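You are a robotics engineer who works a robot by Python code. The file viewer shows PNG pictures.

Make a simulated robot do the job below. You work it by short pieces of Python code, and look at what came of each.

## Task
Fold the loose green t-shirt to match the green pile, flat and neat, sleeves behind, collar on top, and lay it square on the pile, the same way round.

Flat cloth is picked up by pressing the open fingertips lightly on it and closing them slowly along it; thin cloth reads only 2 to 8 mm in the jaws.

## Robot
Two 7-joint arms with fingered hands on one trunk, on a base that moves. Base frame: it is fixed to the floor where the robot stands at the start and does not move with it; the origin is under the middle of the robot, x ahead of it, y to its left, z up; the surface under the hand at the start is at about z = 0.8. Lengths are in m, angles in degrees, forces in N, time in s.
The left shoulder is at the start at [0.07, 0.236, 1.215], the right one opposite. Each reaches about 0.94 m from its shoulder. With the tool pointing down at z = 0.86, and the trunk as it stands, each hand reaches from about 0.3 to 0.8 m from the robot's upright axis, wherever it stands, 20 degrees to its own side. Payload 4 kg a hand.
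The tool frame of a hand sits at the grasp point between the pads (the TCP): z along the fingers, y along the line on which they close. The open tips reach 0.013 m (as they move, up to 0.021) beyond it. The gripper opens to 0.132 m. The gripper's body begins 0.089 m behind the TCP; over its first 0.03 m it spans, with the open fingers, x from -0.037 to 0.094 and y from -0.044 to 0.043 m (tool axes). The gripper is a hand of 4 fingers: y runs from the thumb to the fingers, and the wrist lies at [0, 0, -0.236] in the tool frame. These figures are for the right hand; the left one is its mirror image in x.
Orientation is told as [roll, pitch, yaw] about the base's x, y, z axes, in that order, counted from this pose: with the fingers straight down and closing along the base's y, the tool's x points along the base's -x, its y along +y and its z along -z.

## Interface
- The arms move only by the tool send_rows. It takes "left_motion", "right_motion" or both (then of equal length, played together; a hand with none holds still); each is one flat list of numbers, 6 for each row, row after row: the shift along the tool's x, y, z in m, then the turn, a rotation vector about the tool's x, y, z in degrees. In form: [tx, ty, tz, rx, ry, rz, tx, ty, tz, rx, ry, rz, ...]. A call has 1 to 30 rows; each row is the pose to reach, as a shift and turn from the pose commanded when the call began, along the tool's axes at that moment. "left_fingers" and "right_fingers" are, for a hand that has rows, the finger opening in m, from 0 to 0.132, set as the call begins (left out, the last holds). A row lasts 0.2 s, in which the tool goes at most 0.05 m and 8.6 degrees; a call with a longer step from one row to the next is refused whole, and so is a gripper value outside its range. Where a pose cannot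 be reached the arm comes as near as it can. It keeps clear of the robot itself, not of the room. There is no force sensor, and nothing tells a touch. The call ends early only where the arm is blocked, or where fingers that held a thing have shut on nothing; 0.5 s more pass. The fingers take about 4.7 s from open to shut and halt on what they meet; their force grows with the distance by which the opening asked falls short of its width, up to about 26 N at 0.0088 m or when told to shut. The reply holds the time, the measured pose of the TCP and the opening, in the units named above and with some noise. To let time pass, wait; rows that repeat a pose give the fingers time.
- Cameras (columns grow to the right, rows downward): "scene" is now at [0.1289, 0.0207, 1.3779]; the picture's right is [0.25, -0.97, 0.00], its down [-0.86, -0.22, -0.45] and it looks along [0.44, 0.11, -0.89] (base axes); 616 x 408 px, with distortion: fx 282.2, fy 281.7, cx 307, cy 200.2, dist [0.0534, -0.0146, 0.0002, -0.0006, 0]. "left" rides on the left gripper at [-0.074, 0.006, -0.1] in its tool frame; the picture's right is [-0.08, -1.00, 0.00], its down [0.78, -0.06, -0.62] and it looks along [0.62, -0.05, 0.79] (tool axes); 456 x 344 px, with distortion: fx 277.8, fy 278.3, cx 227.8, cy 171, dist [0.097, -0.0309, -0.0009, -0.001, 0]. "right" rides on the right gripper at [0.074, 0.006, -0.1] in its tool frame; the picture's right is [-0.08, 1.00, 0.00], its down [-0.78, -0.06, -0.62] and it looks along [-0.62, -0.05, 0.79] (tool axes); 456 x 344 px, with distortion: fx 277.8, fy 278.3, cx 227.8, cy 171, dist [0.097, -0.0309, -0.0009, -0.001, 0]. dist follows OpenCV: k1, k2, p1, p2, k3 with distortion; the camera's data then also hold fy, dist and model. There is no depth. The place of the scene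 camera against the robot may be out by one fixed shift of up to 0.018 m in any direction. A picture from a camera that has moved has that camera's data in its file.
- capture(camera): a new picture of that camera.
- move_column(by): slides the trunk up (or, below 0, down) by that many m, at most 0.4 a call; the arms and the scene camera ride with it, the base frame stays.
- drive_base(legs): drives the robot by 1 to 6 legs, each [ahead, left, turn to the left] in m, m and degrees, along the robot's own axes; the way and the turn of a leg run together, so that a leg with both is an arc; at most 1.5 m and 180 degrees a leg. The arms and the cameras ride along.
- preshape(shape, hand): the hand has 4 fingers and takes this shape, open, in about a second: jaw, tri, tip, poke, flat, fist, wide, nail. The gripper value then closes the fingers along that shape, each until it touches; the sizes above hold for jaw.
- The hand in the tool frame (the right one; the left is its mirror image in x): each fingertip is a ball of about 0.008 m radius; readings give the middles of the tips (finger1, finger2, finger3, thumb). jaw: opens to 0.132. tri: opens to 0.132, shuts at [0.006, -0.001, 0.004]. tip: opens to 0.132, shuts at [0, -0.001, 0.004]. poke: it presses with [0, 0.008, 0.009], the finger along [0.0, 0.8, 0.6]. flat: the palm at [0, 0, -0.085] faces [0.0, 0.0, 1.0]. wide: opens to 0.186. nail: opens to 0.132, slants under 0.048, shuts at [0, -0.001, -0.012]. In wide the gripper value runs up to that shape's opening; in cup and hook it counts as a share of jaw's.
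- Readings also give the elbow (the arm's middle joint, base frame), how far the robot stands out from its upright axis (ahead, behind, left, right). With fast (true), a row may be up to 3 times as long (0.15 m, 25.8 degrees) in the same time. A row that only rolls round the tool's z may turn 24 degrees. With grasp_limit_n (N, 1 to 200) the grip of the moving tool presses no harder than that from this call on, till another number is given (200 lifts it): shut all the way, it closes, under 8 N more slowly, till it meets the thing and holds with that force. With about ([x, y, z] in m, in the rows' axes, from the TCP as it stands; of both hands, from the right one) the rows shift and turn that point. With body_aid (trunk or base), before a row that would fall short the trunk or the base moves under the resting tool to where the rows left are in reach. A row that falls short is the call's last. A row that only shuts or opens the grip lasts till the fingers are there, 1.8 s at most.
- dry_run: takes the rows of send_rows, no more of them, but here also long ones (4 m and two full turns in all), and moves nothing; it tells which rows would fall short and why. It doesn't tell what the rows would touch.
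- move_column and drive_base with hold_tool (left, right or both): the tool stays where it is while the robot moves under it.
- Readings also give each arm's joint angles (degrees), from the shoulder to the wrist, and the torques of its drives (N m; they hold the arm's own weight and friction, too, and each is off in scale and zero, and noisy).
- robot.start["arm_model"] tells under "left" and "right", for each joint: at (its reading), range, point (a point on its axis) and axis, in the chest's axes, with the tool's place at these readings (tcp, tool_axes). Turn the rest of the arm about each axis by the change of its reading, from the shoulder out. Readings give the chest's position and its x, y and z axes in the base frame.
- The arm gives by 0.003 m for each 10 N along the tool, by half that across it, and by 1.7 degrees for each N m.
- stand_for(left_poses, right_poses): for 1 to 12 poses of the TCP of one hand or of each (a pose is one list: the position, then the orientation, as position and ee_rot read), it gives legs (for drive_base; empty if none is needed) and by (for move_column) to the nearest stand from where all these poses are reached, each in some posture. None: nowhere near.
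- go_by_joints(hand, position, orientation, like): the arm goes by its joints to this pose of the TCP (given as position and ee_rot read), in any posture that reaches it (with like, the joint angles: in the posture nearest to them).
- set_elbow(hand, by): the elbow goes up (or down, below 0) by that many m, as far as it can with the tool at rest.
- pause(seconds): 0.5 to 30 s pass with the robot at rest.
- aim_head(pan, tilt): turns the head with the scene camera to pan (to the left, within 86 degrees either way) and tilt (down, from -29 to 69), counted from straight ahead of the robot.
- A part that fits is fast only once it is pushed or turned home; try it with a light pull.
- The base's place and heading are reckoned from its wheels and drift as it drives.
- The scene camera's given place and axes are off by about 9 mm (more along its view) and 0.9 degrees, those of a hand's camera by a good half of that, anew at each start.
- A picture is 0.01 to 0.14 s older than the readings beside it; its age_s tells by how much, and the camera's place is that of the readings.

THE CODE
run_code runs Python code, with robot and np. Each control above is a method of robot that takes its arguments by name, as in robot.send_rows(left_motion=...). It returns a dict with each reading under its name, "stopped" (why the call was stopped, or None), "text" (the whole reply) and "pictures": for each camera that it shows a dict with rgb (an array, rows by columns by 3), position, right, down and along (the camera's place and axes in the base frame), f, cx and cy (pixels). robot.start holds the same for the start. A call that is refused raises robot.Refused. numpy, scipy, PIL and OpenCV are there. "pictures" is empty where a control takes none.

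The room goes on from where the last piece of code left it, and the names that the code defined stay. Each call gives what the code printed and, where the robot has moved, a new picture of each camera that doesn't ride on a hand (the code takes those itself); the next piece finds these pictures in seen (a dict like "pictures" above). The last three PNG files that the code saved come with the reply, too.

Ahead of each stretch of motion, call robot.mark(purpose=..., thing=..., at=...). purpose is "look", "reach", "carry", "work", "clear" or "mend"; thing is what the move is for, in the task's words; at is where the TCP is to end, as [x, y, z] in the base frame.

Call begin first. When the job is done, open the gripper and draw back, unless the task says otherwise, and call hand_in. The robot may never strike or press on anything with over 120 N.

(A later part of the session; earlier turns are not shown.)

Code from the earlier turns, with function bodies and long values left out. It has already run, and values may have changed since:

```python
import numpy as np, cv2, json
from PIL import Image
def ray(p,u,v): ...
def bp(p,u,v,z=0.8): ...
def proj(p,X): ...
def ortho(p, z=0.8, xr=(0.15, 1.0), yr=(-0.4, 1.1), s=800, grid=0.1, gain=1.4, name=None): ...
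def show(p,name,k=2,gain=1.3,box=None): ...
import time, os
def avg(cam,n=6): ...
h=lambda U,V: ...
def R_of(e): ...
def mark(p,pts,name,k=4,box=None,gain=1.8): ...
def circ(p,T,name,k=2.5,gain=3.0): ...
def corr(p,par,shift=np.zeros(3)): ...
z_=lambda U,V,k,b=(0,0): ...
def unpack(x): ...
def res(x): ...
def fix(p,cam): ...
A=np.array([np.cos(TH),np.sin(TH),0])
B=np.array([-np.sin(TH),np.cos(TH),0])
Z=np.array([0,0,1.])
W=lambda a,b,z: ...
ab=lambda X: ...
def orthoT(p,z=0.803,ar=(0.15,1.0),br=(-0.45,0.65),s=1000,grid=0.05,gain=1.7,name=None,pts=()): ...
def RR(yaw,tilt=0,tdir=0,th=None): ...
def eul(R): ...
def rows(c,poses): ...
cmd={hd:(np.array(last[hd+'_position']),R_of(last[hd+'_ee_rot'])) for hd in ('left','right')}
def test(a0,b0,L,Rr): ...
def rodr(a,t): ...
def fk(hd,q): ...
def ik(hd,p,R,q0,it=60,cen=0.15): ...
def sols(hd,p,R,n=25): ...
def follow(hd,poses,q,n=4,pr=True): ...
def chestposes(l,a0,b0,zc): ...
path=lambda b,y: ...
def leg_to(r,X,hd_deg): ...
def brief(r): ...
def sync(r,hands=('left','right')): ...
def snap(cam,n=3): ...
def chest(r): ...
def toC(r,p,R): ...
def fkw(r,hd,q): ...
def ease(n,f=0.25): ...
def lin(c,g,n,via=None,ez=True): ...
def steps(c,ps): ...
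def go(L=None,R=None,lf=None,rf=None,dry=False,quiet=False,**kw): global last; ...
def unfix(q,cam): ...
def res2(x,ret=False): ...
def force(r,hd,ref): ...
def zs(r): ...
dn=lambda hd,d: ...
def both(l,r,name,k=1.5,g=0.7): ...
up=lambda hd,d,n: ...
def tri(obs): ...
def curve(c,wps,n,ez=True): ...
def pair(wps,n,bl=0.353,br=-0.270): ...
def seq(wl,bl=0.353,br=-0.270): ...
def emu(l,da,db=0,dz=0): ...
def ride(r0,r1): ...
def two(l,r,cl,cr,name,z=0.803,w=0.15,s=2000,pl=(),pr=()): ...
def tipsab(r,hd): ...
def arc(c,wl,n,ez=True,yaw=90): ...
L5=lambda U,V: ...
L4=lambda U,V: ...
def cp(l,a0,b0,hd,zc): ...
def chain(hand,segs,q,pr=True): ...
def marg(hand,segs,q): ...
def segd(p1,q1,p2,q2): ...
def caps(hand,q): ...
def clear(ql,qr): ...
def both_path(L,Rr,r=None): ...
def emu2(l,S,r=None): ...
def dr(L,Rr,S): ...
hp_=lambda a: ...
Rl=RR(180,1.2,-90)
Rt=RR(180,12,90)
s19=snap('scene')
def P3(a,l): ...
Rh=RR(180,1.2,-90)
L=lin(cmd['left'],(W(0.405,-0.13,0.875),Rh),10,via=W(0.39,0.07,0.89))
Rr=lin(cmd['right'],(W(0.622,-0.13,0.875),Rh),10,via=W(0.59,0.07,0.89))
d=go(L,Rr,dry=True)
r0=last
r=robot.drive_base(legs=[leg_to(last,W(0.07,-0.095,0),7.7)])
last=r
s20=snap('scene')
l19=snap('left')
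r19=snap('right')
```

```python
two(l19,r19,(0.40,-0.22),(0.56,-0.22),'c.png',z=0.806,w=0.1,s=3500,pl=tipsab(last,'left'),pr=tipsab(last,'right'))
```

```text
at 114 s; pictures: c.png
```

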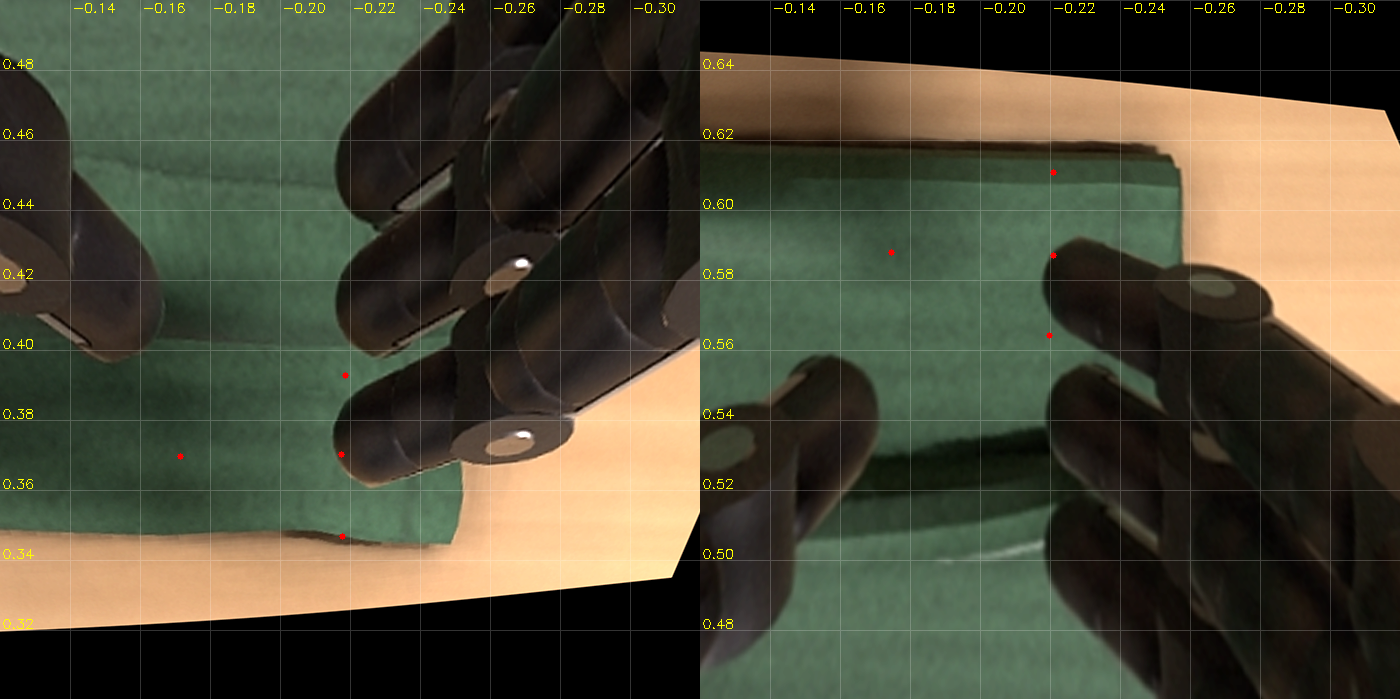

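```python
L=lin(cmd['left'],(W(0.374,-0.2395,0.8135),Rh),8,via=W(0.374,-0.243,0.865)); Rr=lin(cmd['right'],(W(0.590,-0.244,0.8115),Rh),8,via=W(0.59,-0.247,0.865))
d=go(L,Rr,dry=True); assert 'would fall short' not in d['text']
r=go(L,Rr,quiet=True); zs(r)
l19=snap('left'); r19=snap('right'); both(l19,r19,'a.png',k=2)
```

```text
[(np.float64(0.01306710512535659), np.float64(0.042857142857144634)), (np.float64(0.013576256660164902), np.float64(0.042857142857144634))]
every row is in reach

  left cmd z 0.8135 err [0.3 1.9 3.1] gap 0.0278 tips y [ 0.0221  0.0217  0.0226 -0.0231] z [0.0051 0.0067 0.0059 0.0029] tq [9.5, -4.73, 4.49, 2.44]
  right cmd z 0.8115 err [1.1 1.1 1.4] gap 0.0274 tips y [ 0.0224  0.0226  0.0218 -0.0223] z [0.005  0.0068 0.0055 0.0025] tq [17.79, -0.66, 5.01, 0.73]
at 116 s; pictures: scene, a.png
```

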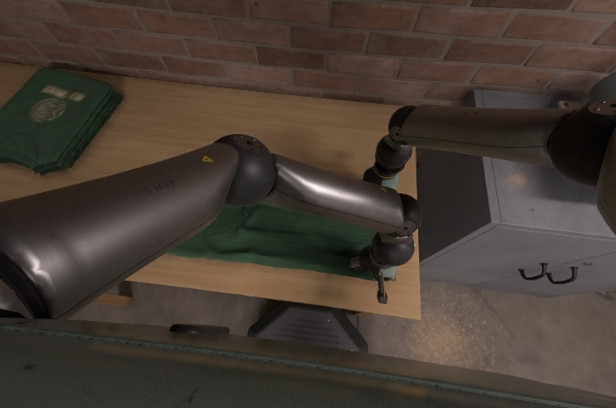

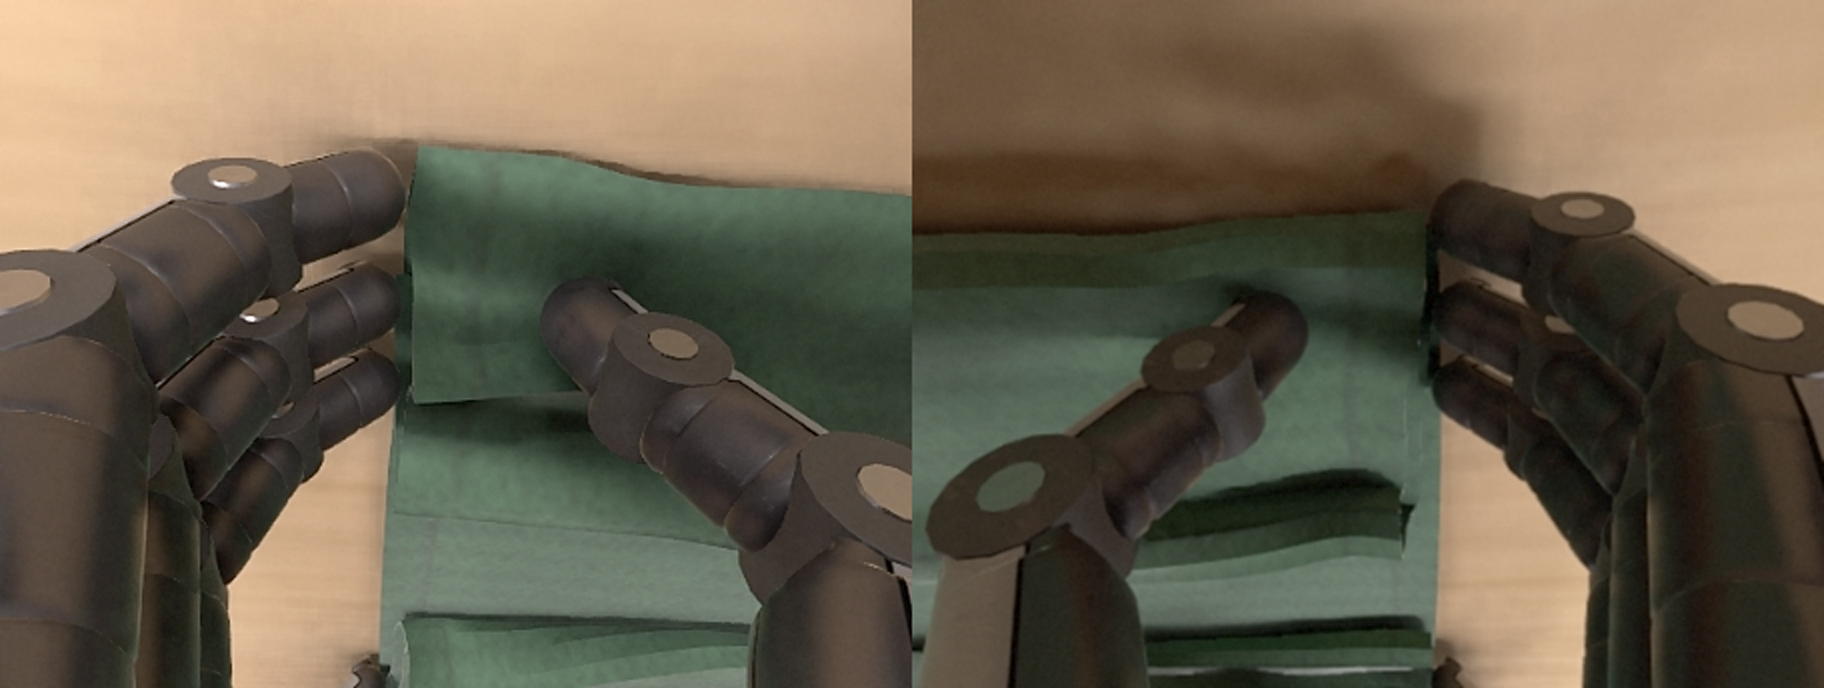

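```python
Rg=RR(180,2.5,90)
r=go([(cmd['left'][0]+0.0003*Z,Rg)],[(cmd['right'][0]-0.0007*Z,Rg)],quiet=True); zs(r)
r=go(dn('left',0.0),dn('right',0.0),0.0,0.0,quiet=True); zs(r)
l19=snap('left'); r19=snap('right'); both(l19,r19,'a.png',k=2)
```

```text
left cmd z 0.8138 err [0.7 0.4 1.7] gap 0.0274 tips y [ 0.0221  0.0217  0.0226 -0.0235] z [0.0051 0.0067 0.0059 0.0034] tq [9.78, -4.32, 4.69, 2.97]
  right cmd z 0.8108 err [ 1.6 -1.   0.7] gap 0.0276 tips y [ 0.0224  0.0226  0.0218 -0.0241] z [0.005  0.0068 0.0055 0.0047] tq [18.17, -1.14, 5.58, 0.72]
  left cmd z 0.8138 err [1.  1.3 1.6] gap 0.0012 tips y [-0.0087  0.0045 -0.0036 -0.0141] z [-0.0004  0.0069  0.0033  0.002 ] tq [9.98, -5.05, 5.05, 3.26]
  right cmd z 0.8108 err [1.3 0.9 0.9] gap 0.0007 tips y [-0.0092  0.0073 -0.007  -0.0101] z [-0.0011  0.0059  0.0017  0.0018] tq [18.91, 0.16, 4.47, 0.16]
at 119 s; pictures: scene, a.png
```

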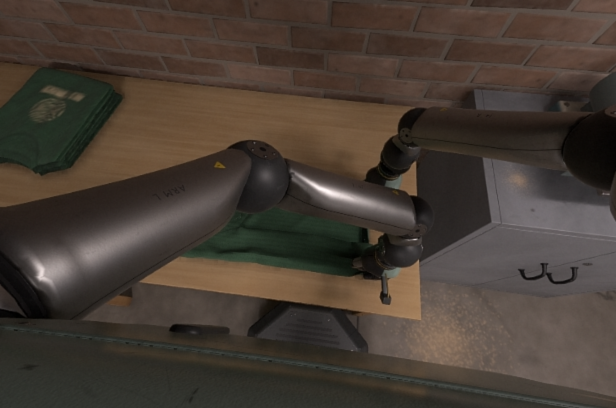

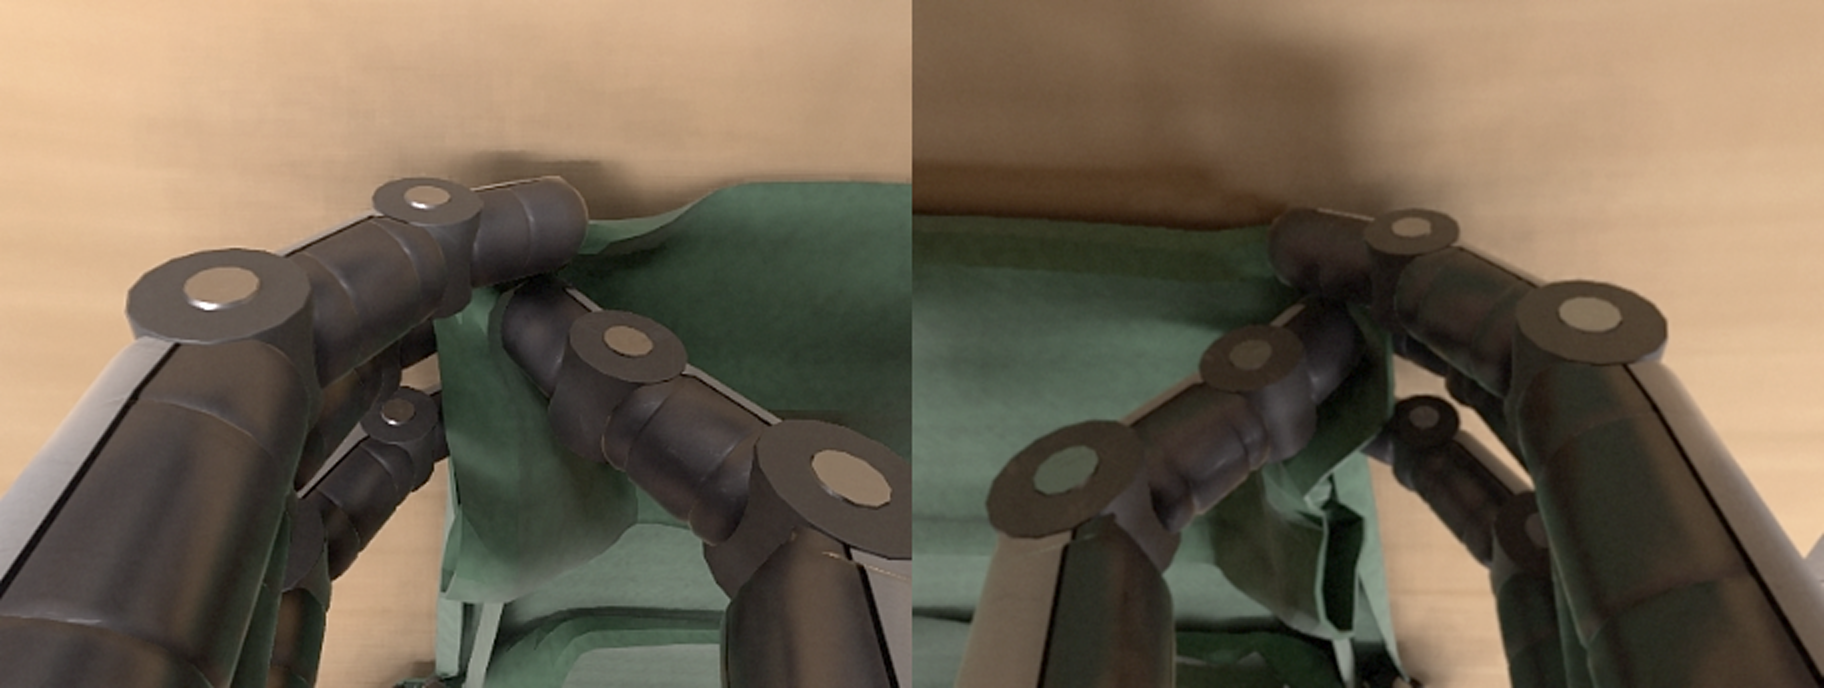

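```python
robot.mark(purpose='work',thing='loose green t-shirt (fold the hem up to the shoulders)',at=W(0.378,0.372,0.835).tolist())
L=lin(cmd['left'],(W(0.373,-0.135,0.965),RR(180)),10,via=W(0.373,-0.225,0.90)); Rr=lin(cmd['right'],(W(0.591,-0.139,0.963),RR(180)),10,via=W(0.591,-0.229,0.898))
d=go(L,Rr,dry=True); assert 'would fall short' not in d['text']
r=go(L,Rr,quiet=True); zs(r)
l19=snap('left'); r19=snap('right'); both(l19,r19,'a.png',k=2)
s21=snap('scene'); show(s21,'b.png',k=4,gain=2.0,box=(120,130,440,340))
```

```text
[(np.float64(0.023632833139065116), np.float64(0.2906976744186051)), (np.float64(0.023683869790955374), np.float64(0.2906976744186051))]
every row is in reach

  left cmd z 0.965 err [0.1 2.5 0.4] gap 0.0 tips y [-0.0114  0.0066 -0.0036 -0.0122] z [-0.0009  0.0079  0.0033  0.002 ] tq [12.33, -1.03, 7.43, 2.04]
  right cmd z 0.963 err [ 1.4  1.8 -0.5] gap 0.0 tips y [-0.0111  0.0097 -0.007  -0.0072] z [-0.0014  0.0083  0.0017 -0.0003] tq [20.74, -1.04, 7.64, 0.22]
at 122 s; pictures: scene, a.png, b.png
```

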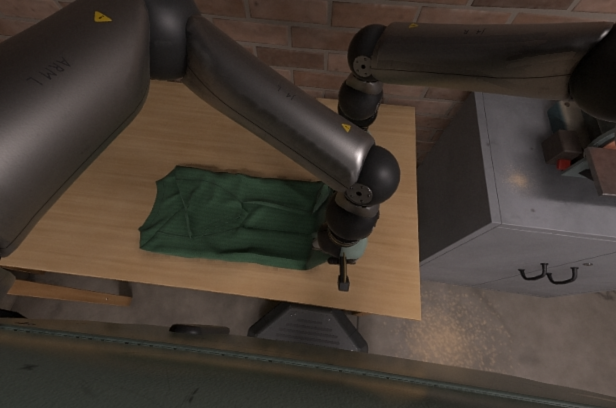

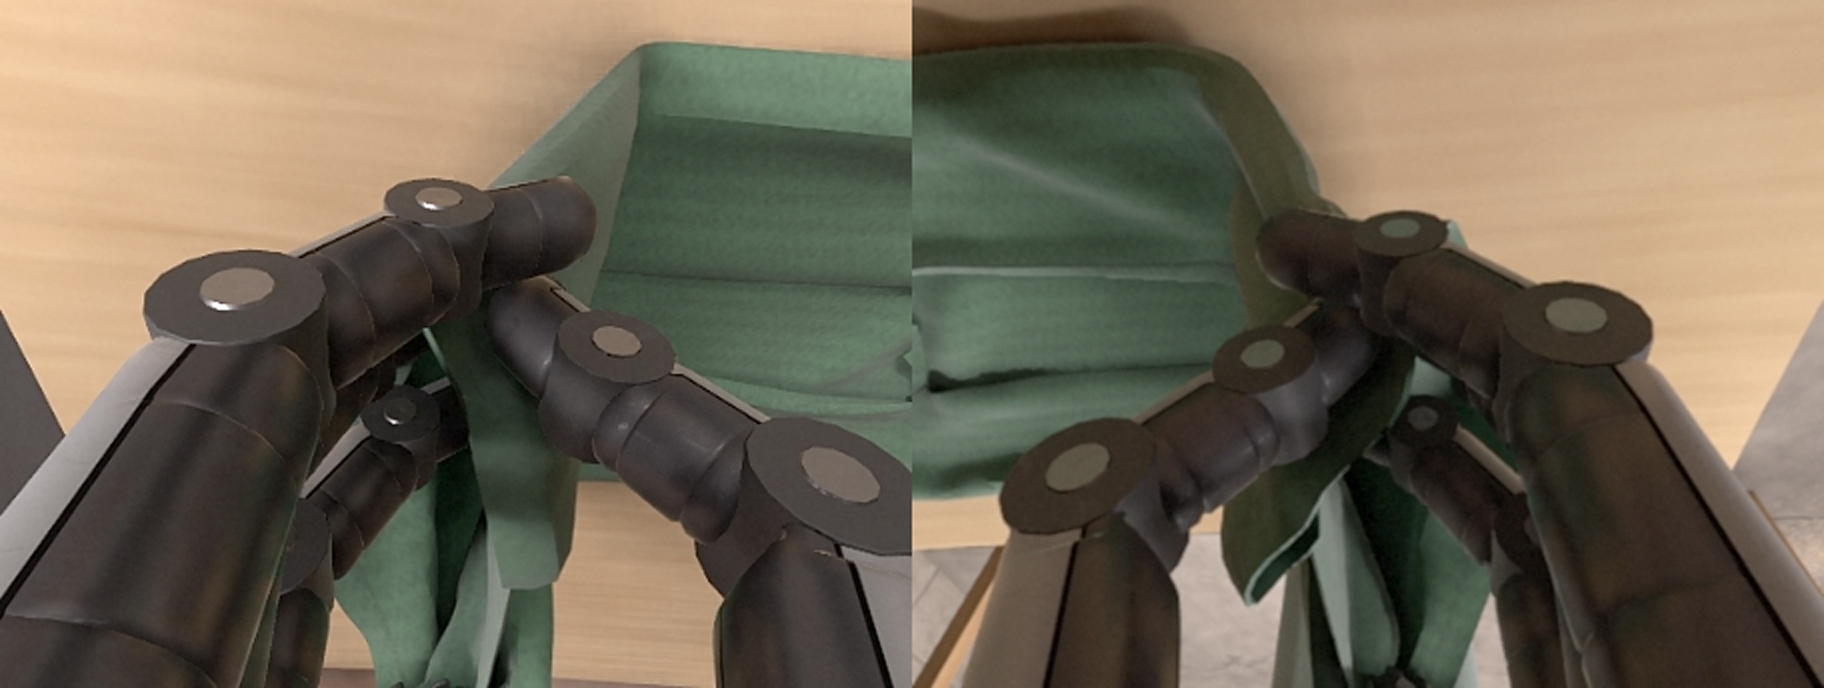

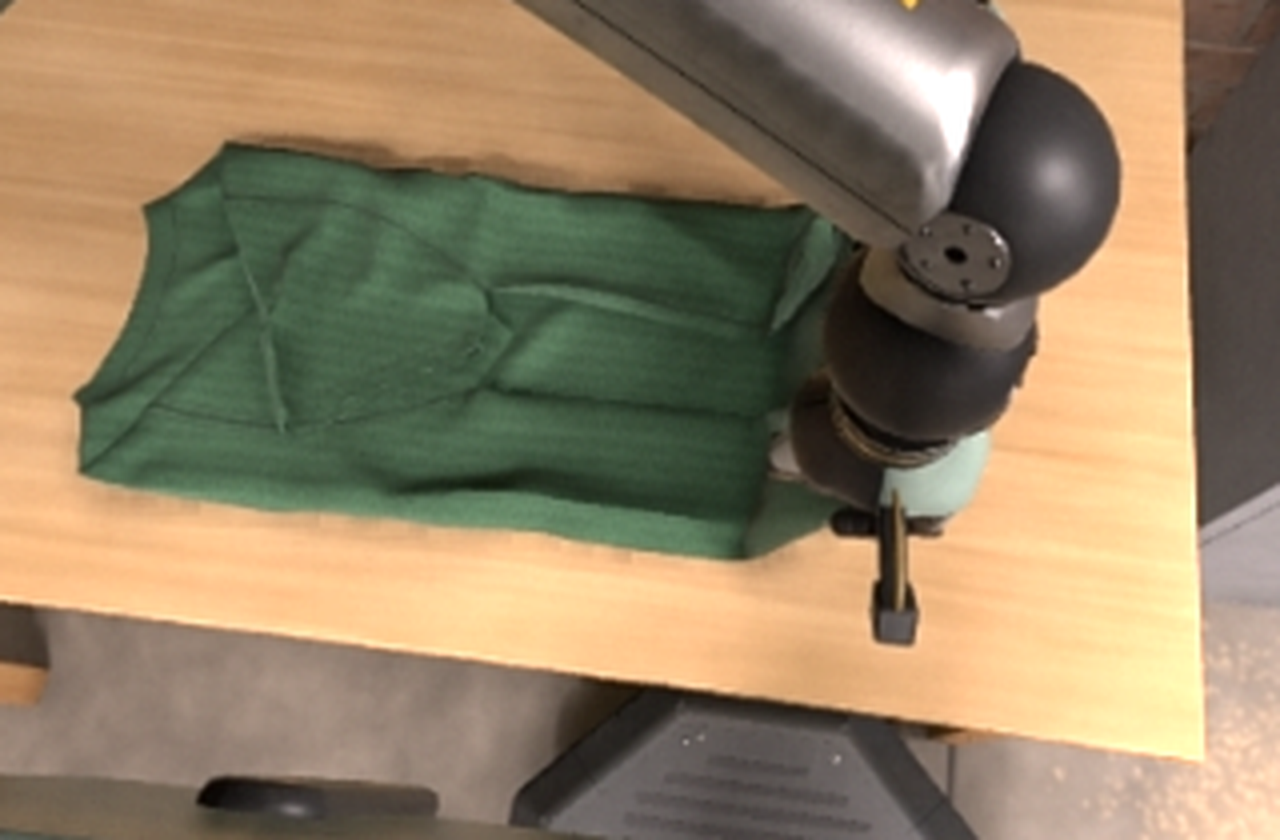

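```python
l19=snap('left',5); r19=snap('right',5)
def gam(p,name,k,box,g=0.6):
    a=p['rgb'][box[1]:box[3],box[0]:box[2]]; a=np.clip((a/255.)**g*255*1.35,0,255).astype(np.uint8)
    Image.fromarray(cv2.resize(a,None,fx=k,fy=k,interpolation=cv2.INTER_CUBIC)).save(name)
gam(l19,'a.png',4,(110,60,350,344)); gam(r19,'b.png',4,(110,60,350,344))
orthoT(s21,z=0.806,name='c.png',ar=(0.25,0.8),br=(-0.4,0.5),s=1600,gain=2.0)
```

```text
at 122 s; pictures: a.png, b.png, c.png
```

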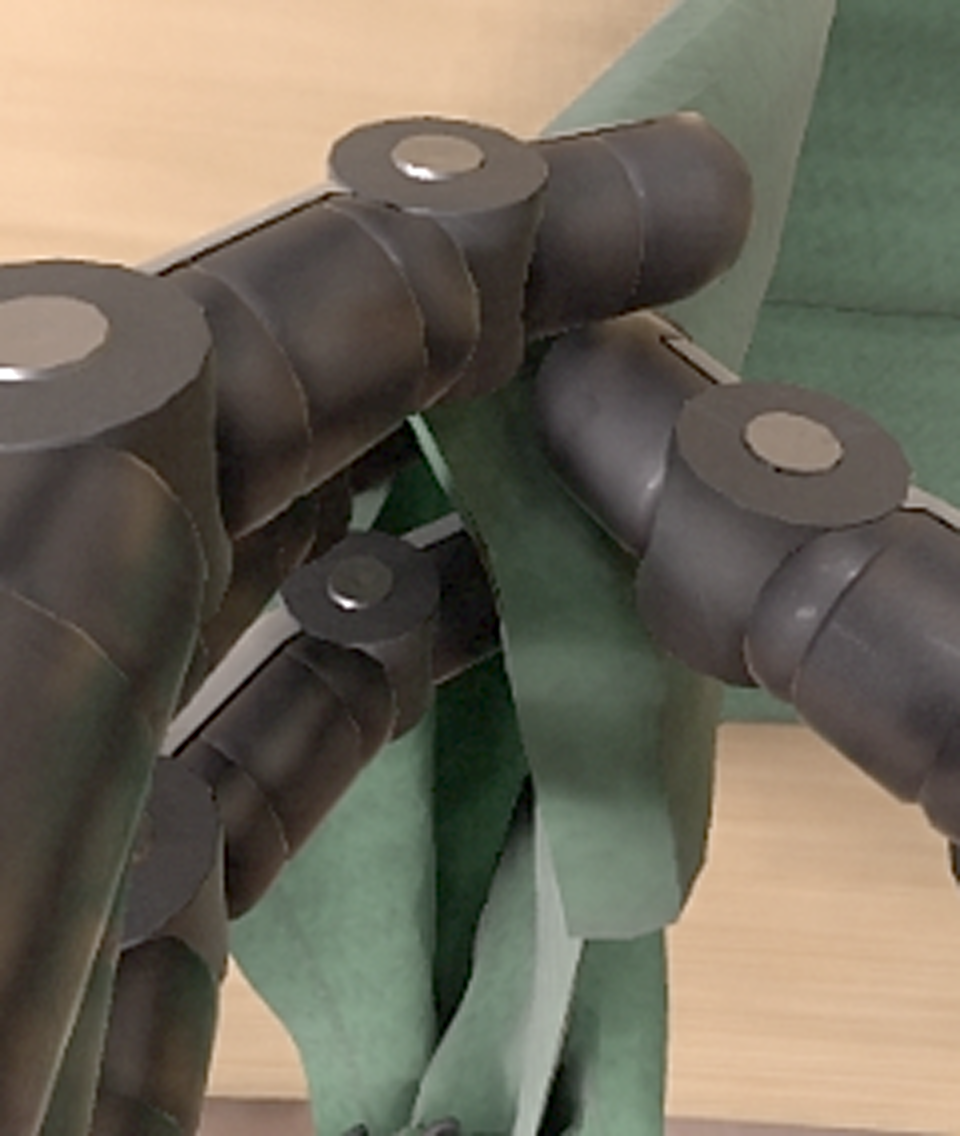

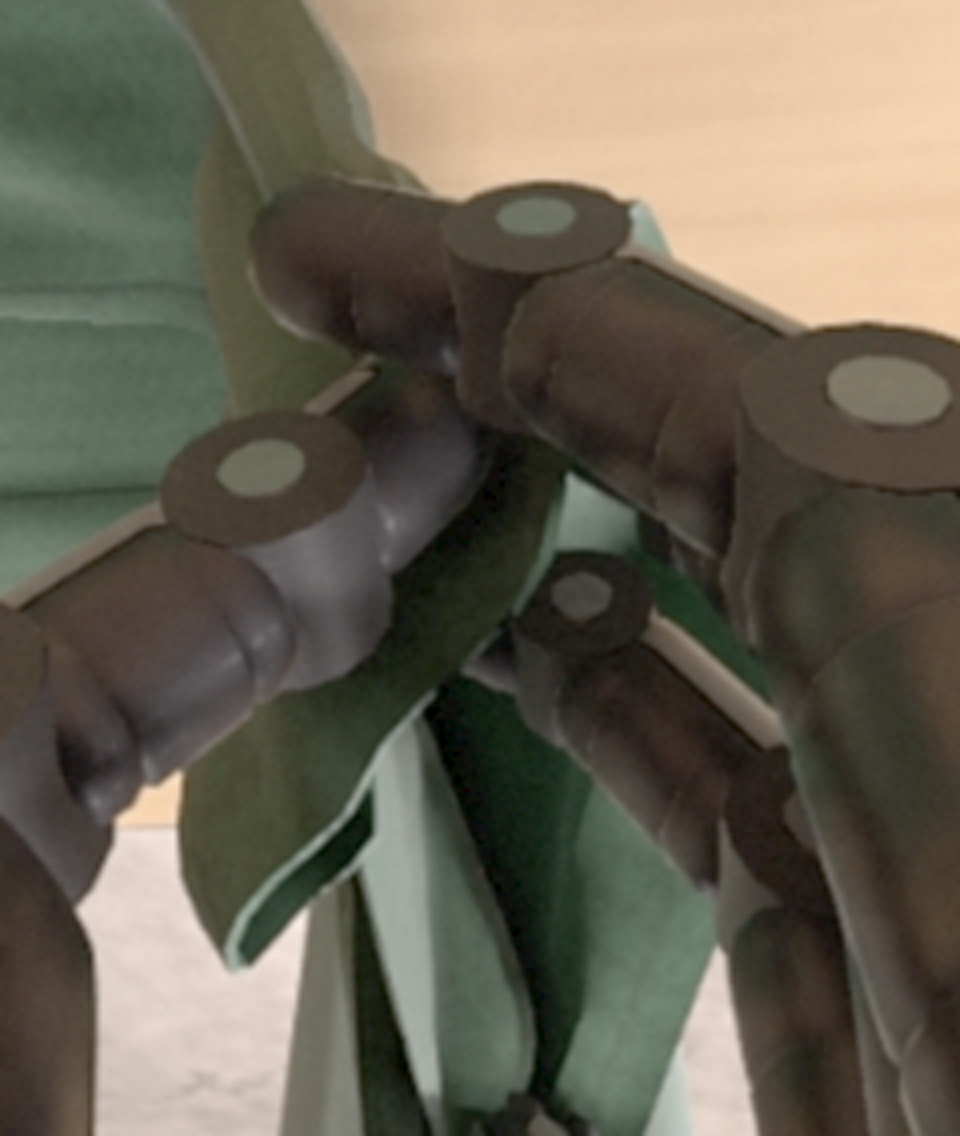

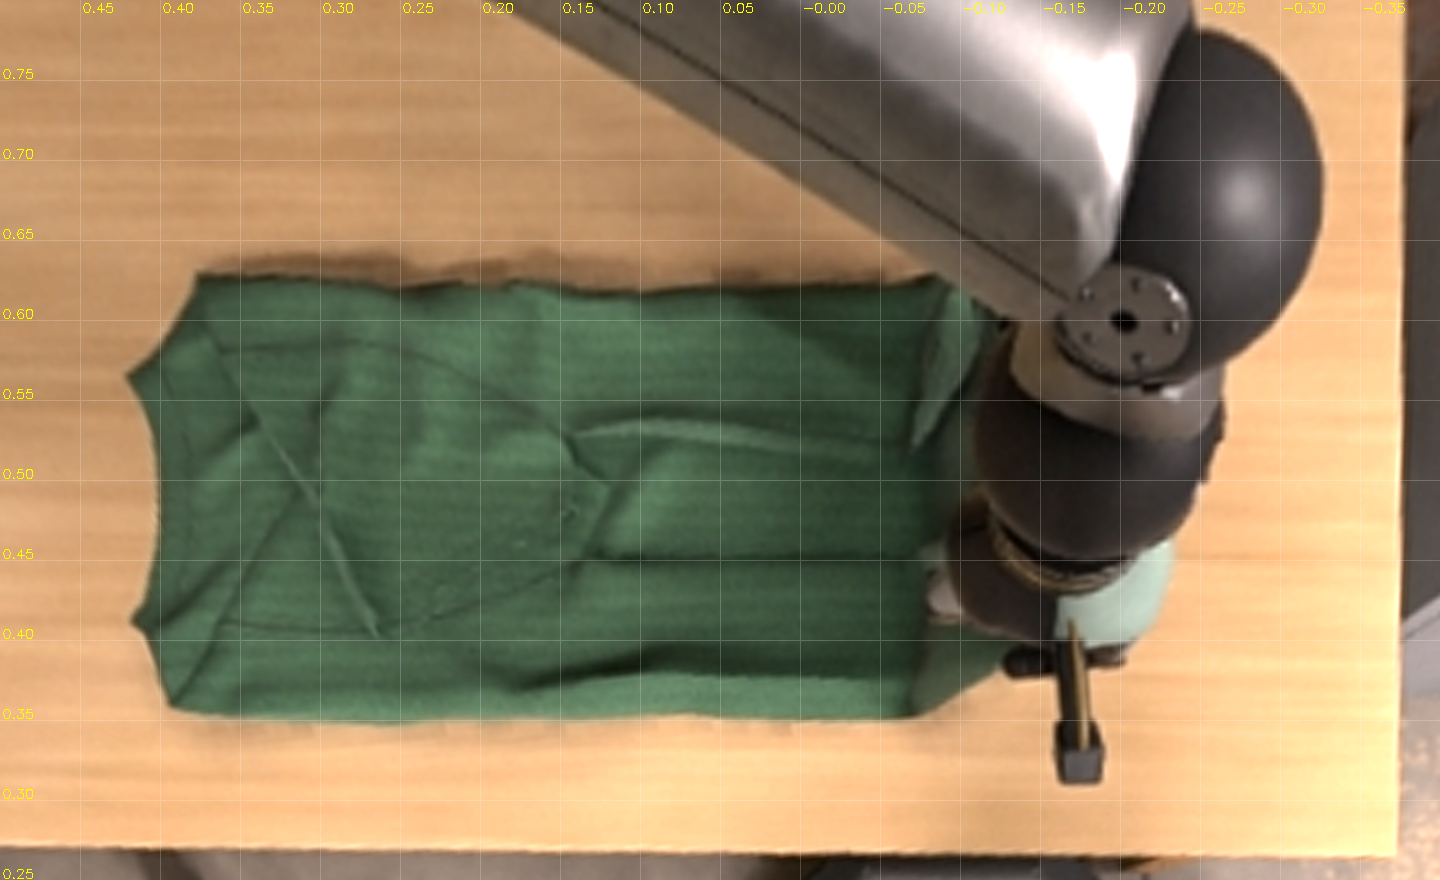

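```python
x,y,t=last['robot x, y, heading']; here=ab(np.array([x,y,0])); print(here)
r0=last; r=robot.drive_base(legs=[leg_to(last,W(here[0]+0.003,here[1]+0.41,0),7.6)]); print(r['stopped']); ride(r0,r); last=r; brief(r); zs(r)
l22=snap('left'); r22=snap('right'); both(l22,r22,'a.png',k=2)
s22=snap('scene'); orthoT(s22,z=0.806,name='c.png',ar=(0.25,0.8),br=(-0.2,0.7),s=1600,gain=2.0)
```

```text
[ 0.06953431 -0.09547754  0.        ]
None
t 124.7 stopped None base [0.0289, 0.3267, 7.1] chest z 1.4488
  left ab [0.376  0.2854 0.9653] rot [0.1, 0.2, -172.5] gap 0.0 q [80.9, -1.2, -115.2, 110.4, -69.7, -17.4, 110.8]
     tq [12.23, -1.35, 7.37, 2.25, 0.2, 0.29, 0.07] tips [[-0.0232, -0.0114, -0.0009], [-0.0006, 0.0066, 0.0079], [0.0234, -0.0036, 0.0033], [0.0002, -0.0122, 0.002]]
  right ab [0.5952 0.2801 0.9626] rot [0.2, -0.1, -172.6] gap 0.0 q [79.8, 12.4, -106.6, 79.9, -69.7, -6.8, -112.2]
     tq [21.62, 0.4, 8.31, 0.75, 0.08, -0.11, 0.1] tips [[0.0227, -0.0111, -0.0014], [-0.0005, 0.0097, 0.0083], [-0.0227, -0.007, 0.0017], [0.0004, -0.0072, -0.0003]]
  left cmd z 0.9648 err [0.4 6.6 0.5] gap 0.0 tips y [-0.0114  0.0066 -0.0036 -0.0122] z [-0.0009  0.0079  0.0033  0.002 ] tq [12.23, -1.35, 7.37, 2.25]
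  right cmd z 0.9628 err [ 1.5  6.4 -0.2] gap 0.0 tips y [-0.0111  0.0097 -0.007  -0.0072] z [-0.0014  0.0083  0.0017 -0.0003] tq [21.62, 0.4, 8.31, 0.75]
at 125 s; pictures: scene, a.png, c.png
```

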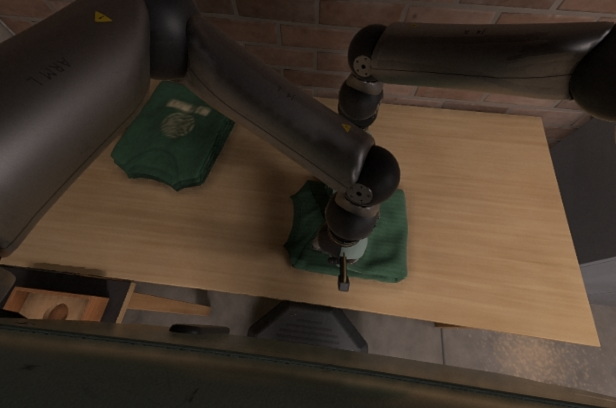

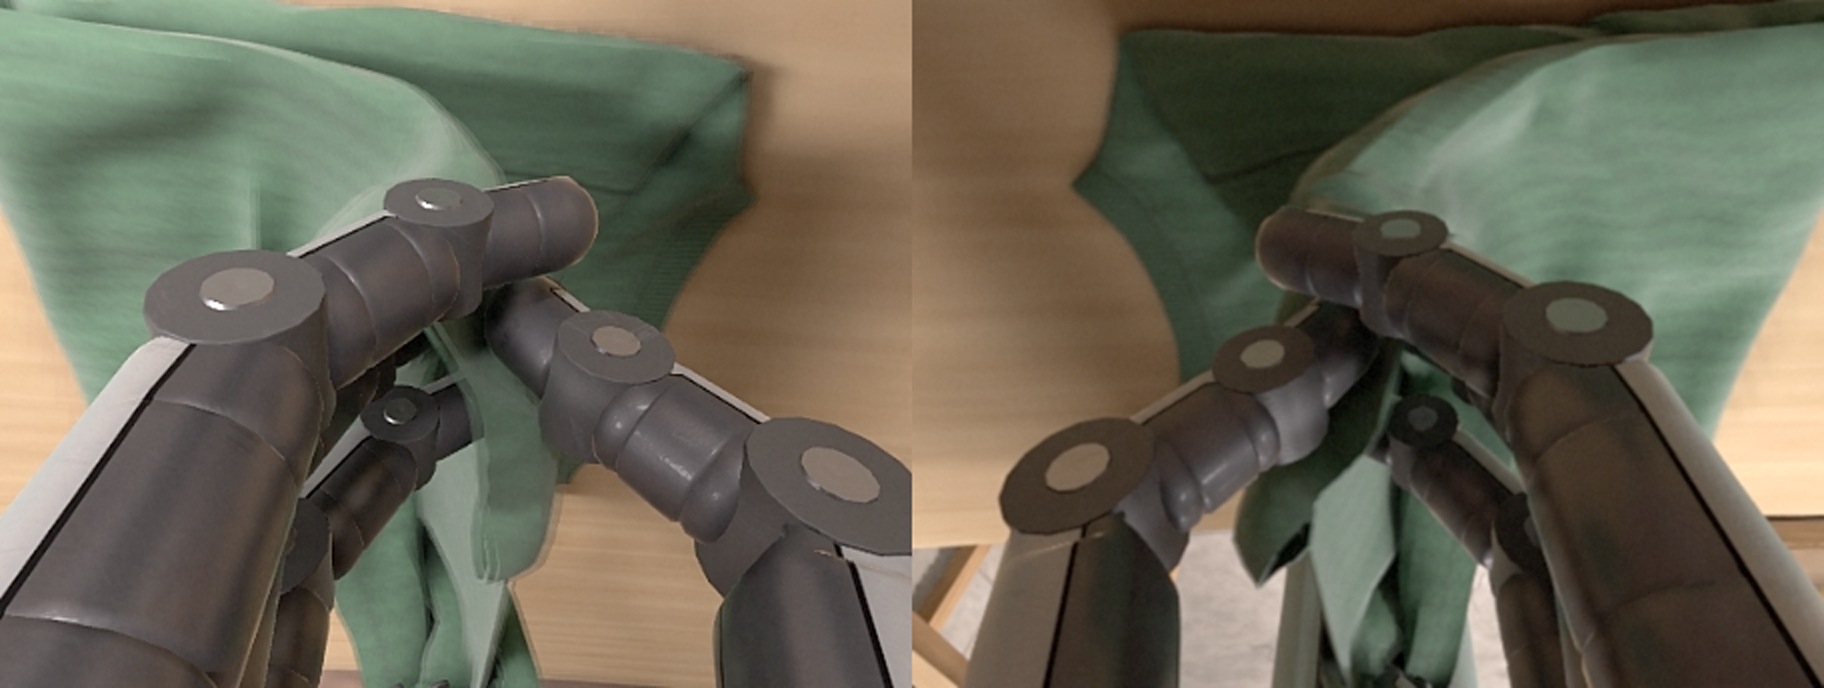

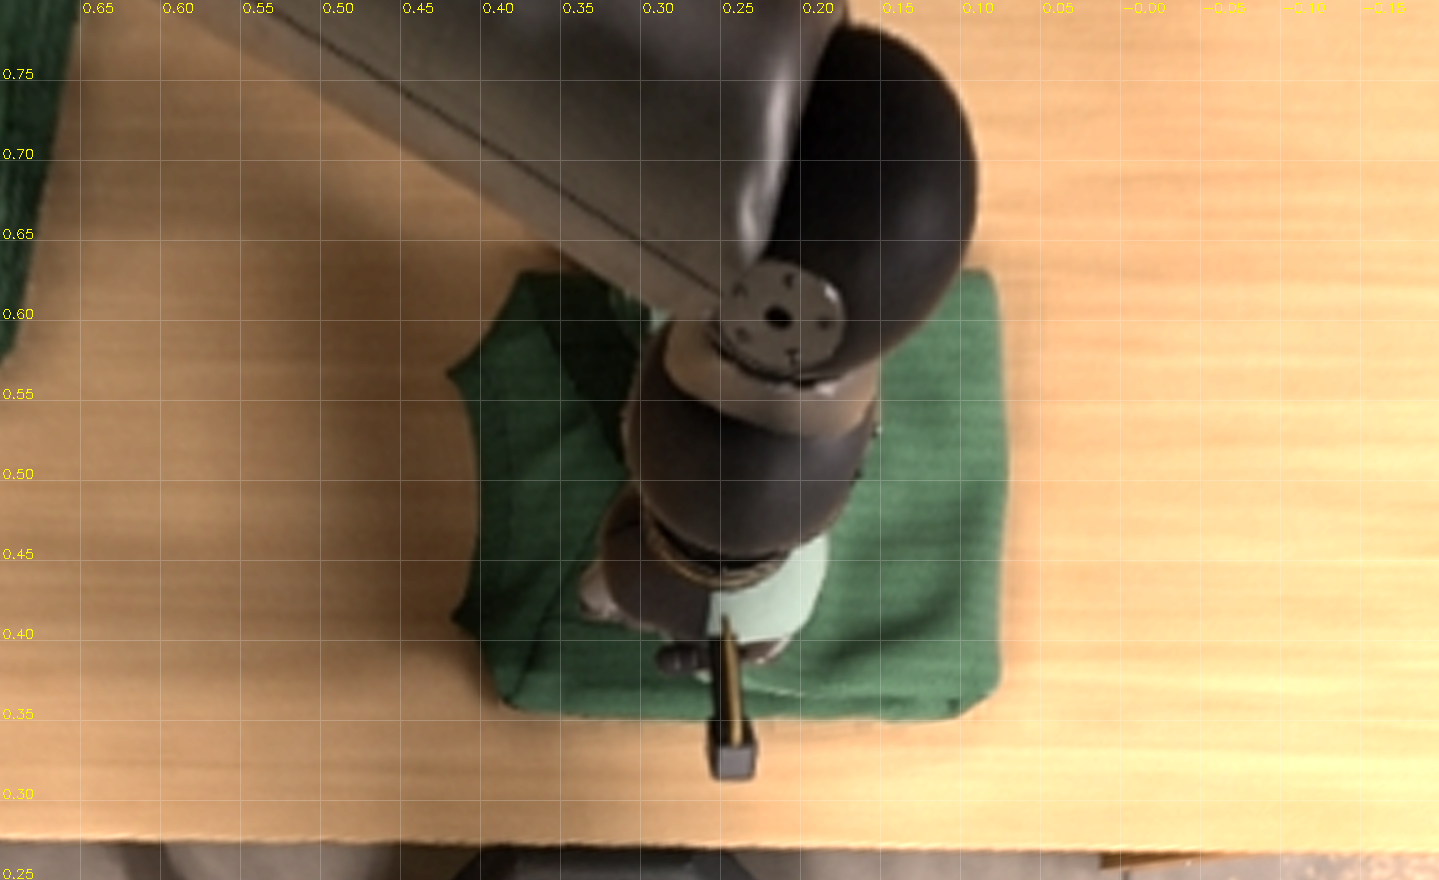

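```python
cmd['left']=(cmd['left'][0]+0.0004*A+0.006*B,cmd['left'][1]); cmd['right']=(cmd['right'][0]+0.0012*A+0.006*B,cmd['right'][1])
L=lin(cmd['left'],(W(0.378,0.362,0.838),RR(180)),9,via=W(0.377,0.345,0.895)); Rr=lin(cmd['right'],(W(0.599,0.358,0.838),RR(180)),9,via=W(0.598,0.341,0.895))
d=go(L+[(W(0.385,0.385,0.812),RR(180))],Rr+[(W(0.595,0.38,0.812),RR(180))],dry=True); assert 'would fall short' not in d['text']
r=go(L,Rr,quiet=True); zs(r); time.sleep(0.5)
l22=snap('left'); r22=snap('right'); both(l22,r22,'a.png',k=2)
s22=snap('scene'); orthoT(s22,z=0.81,name='c.png',ar=(0.28,0.72),br=(0.0,0.55),s=2400,gain=2.2)
```

```text
[(np.float64(0.03541186241925148), np.float64(0.03857142857142963)), (np.float64(0.03429285639896444), np.float64(0.03857142857142963))]
every row is in reach

  left cmd z 0.838 err [ 0.4 -1.3 -0.1] gap 0.0 tips y [-0.0114  0.0066 -0.0036 -0.0122] z [-0.0009  0.0079  0.0033  0.002 ] tq [12.48, -0.11, 5.29, 3.72]
  right cmd z 0.838 err [ 0.4 -1.2 -0.5] gap 0.0 tips y [-0.0111  0.0097 -0.007  -0.0072] z [-0.0014  0.0083  0.0017 -0.0003] tq [20.86, -3.36, 5.56, 0.26]
at 128 s; pictures: scene, a.png, c.png
```

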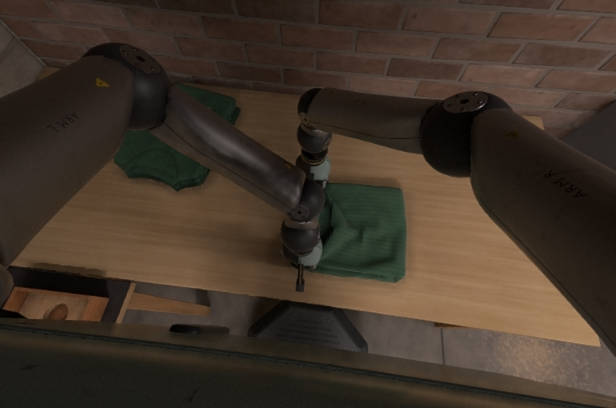

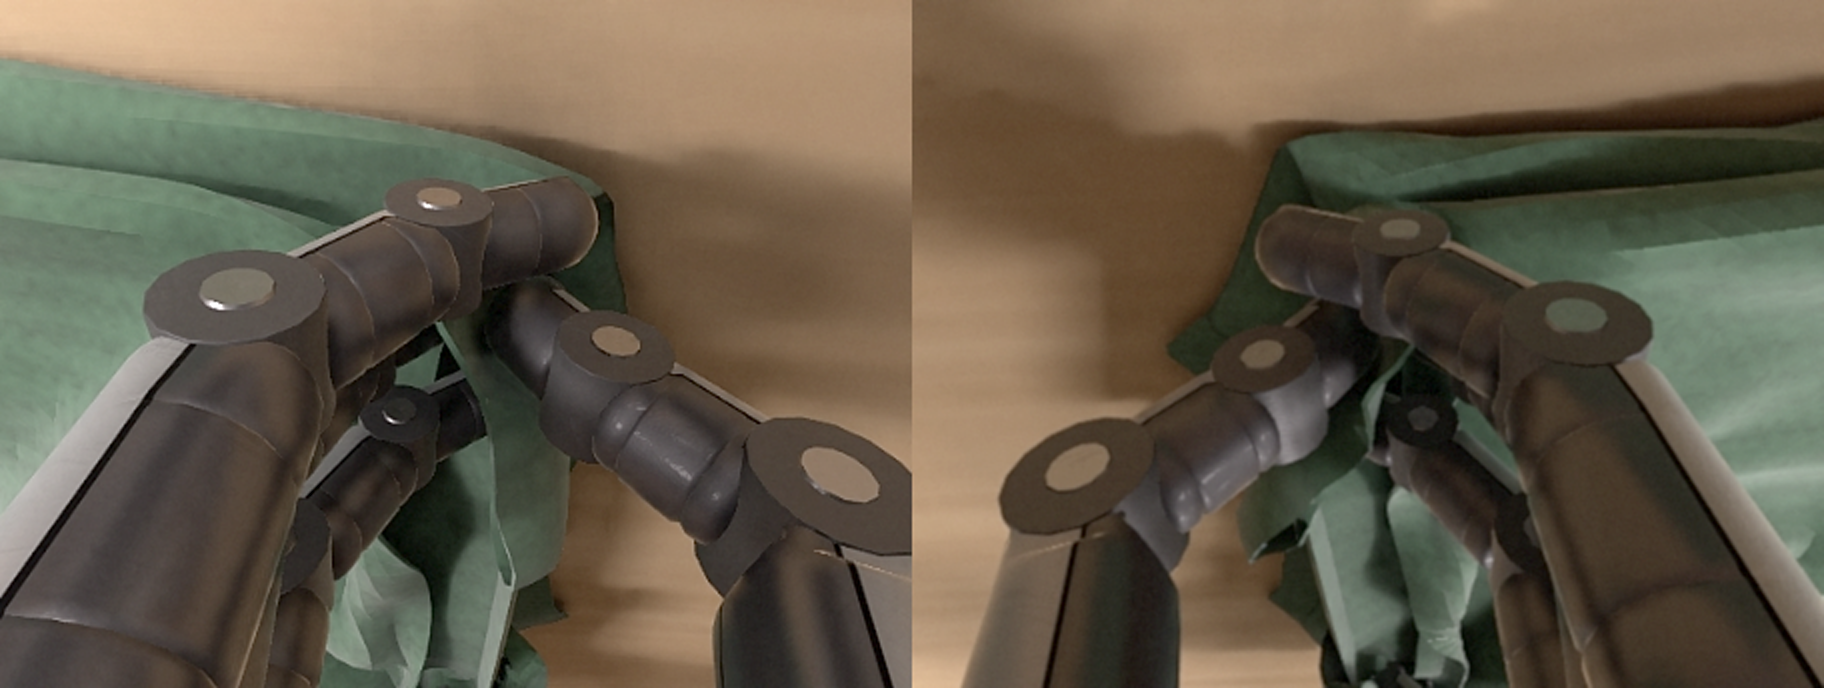

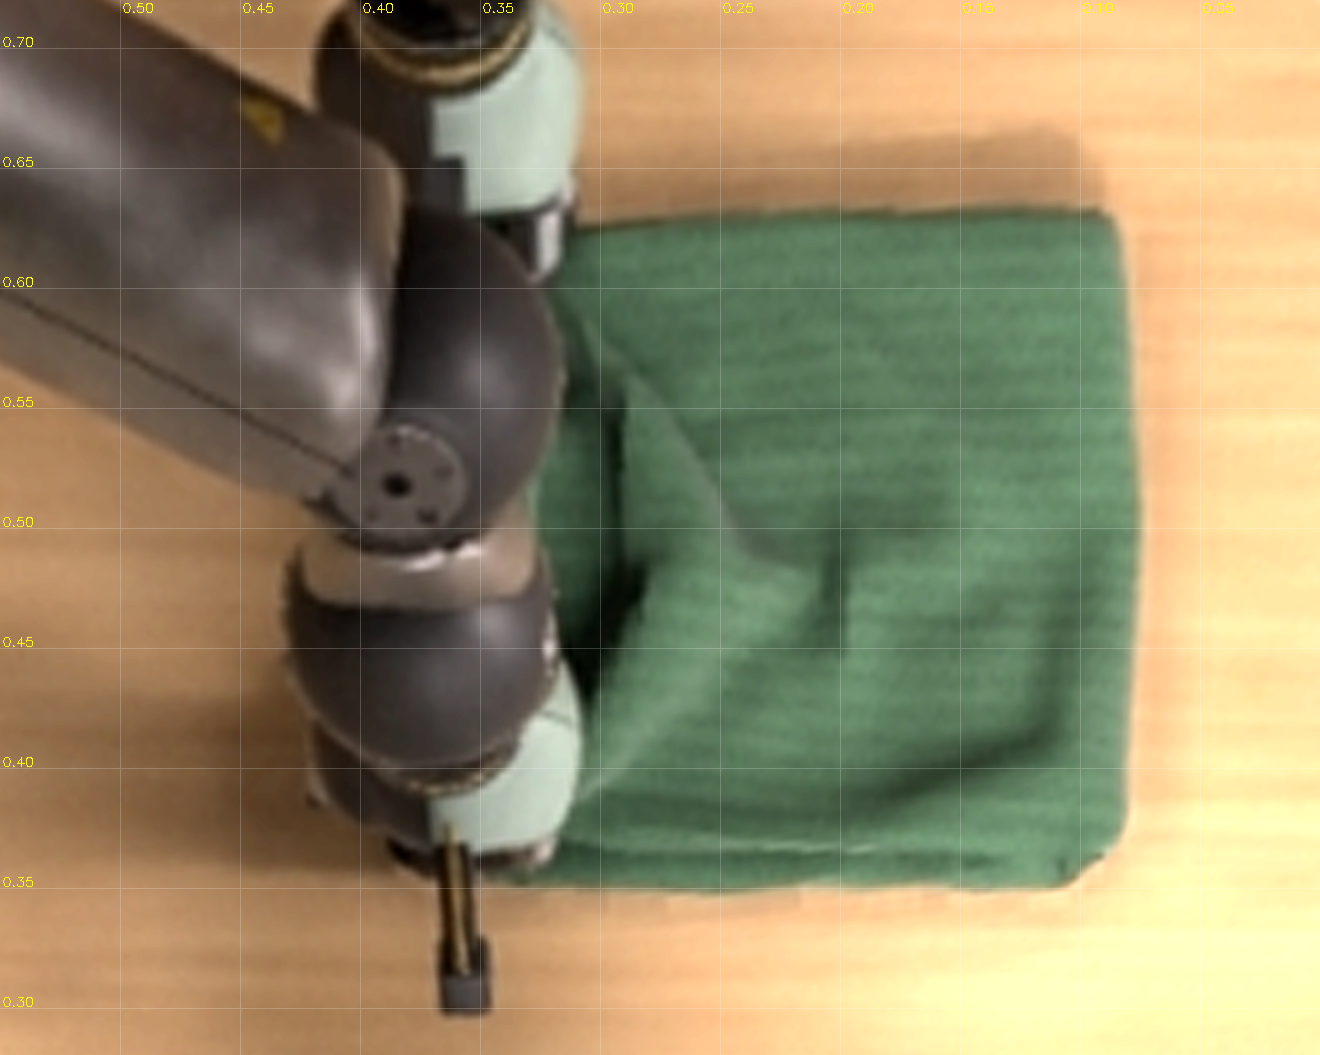

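```python
robot.mark(purpose='clear',thing='loose green t-shirt (hem)',at=W(0.36,0.40,0.89).tolist())
L=[(W(0.378,0.362+0.003*i,0.838),RR(180)) for i in range(1,7)]+[(W(0.378,0.386,0.840),RR(180)),(W(0.378,0.394,0.846),RR(180)),(W(0.376,0.40,0.858),RR(180)),(W(0.37,0.405,0.875),RR(180)),(W(0.36,0.41,0.89),RR(180))]
Rr=[(W(0.599,0.358+0.003*i,0.838),RR(180)) for i in range(1,7)]+[(W(0.599,0.382,0.840),RR(180)),(W(0.599,0.39,0.846),RR(180)),(W(0.599,0.392,0.858),RR(180)),(W(0.597,0.382,0.877),RR(180)),(W(0.592,0.36,0.893),RR(180))]
d=go(L,Rr,dry=True); assert 'would fall short' not in d['text']
r=go(L,Rr,0.03,0.03,quiet=True); zs(r); time.sleep(0.5)
l23=snap('left'); r23=snap('right'); both(l23,r23,'a.png',k=2)
s23=snap('scene'); orthoT(s23,z=0.82,name='c.png',ar=(0.28,0.72),br=(0.0,0.55),s=2400,gain=2.2)
```

```text
[(np.float64(0.018708286933869722), np.float64(1.5187760193510628e-15)), (np.float64(0.027658633371878707), np.float64(1.5187760193510628e-15))]
every row is in reach

  left cmd z 0.89 err [ 0.1 -0.5  0.8] gap 0.0306 tips y [ 0.0226  0.0228  0.0229 -0.0253] z [0.0047 0.0051 0.0052 0.0037] tq [12.03, -0.19, 5.65, 3.46]
  right cmd z 0.893 err [ 0.8 -1.   0.4] gap 0.0306 tips y [ 0.0234  0.0222  0.0237 -0.0251] z [0.0054 0.0052 0.0051 0.0038] tq [19.64, -2.66, 6.08, 0.25]
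at 132 s; pictures: scene, a.png, c.png
```

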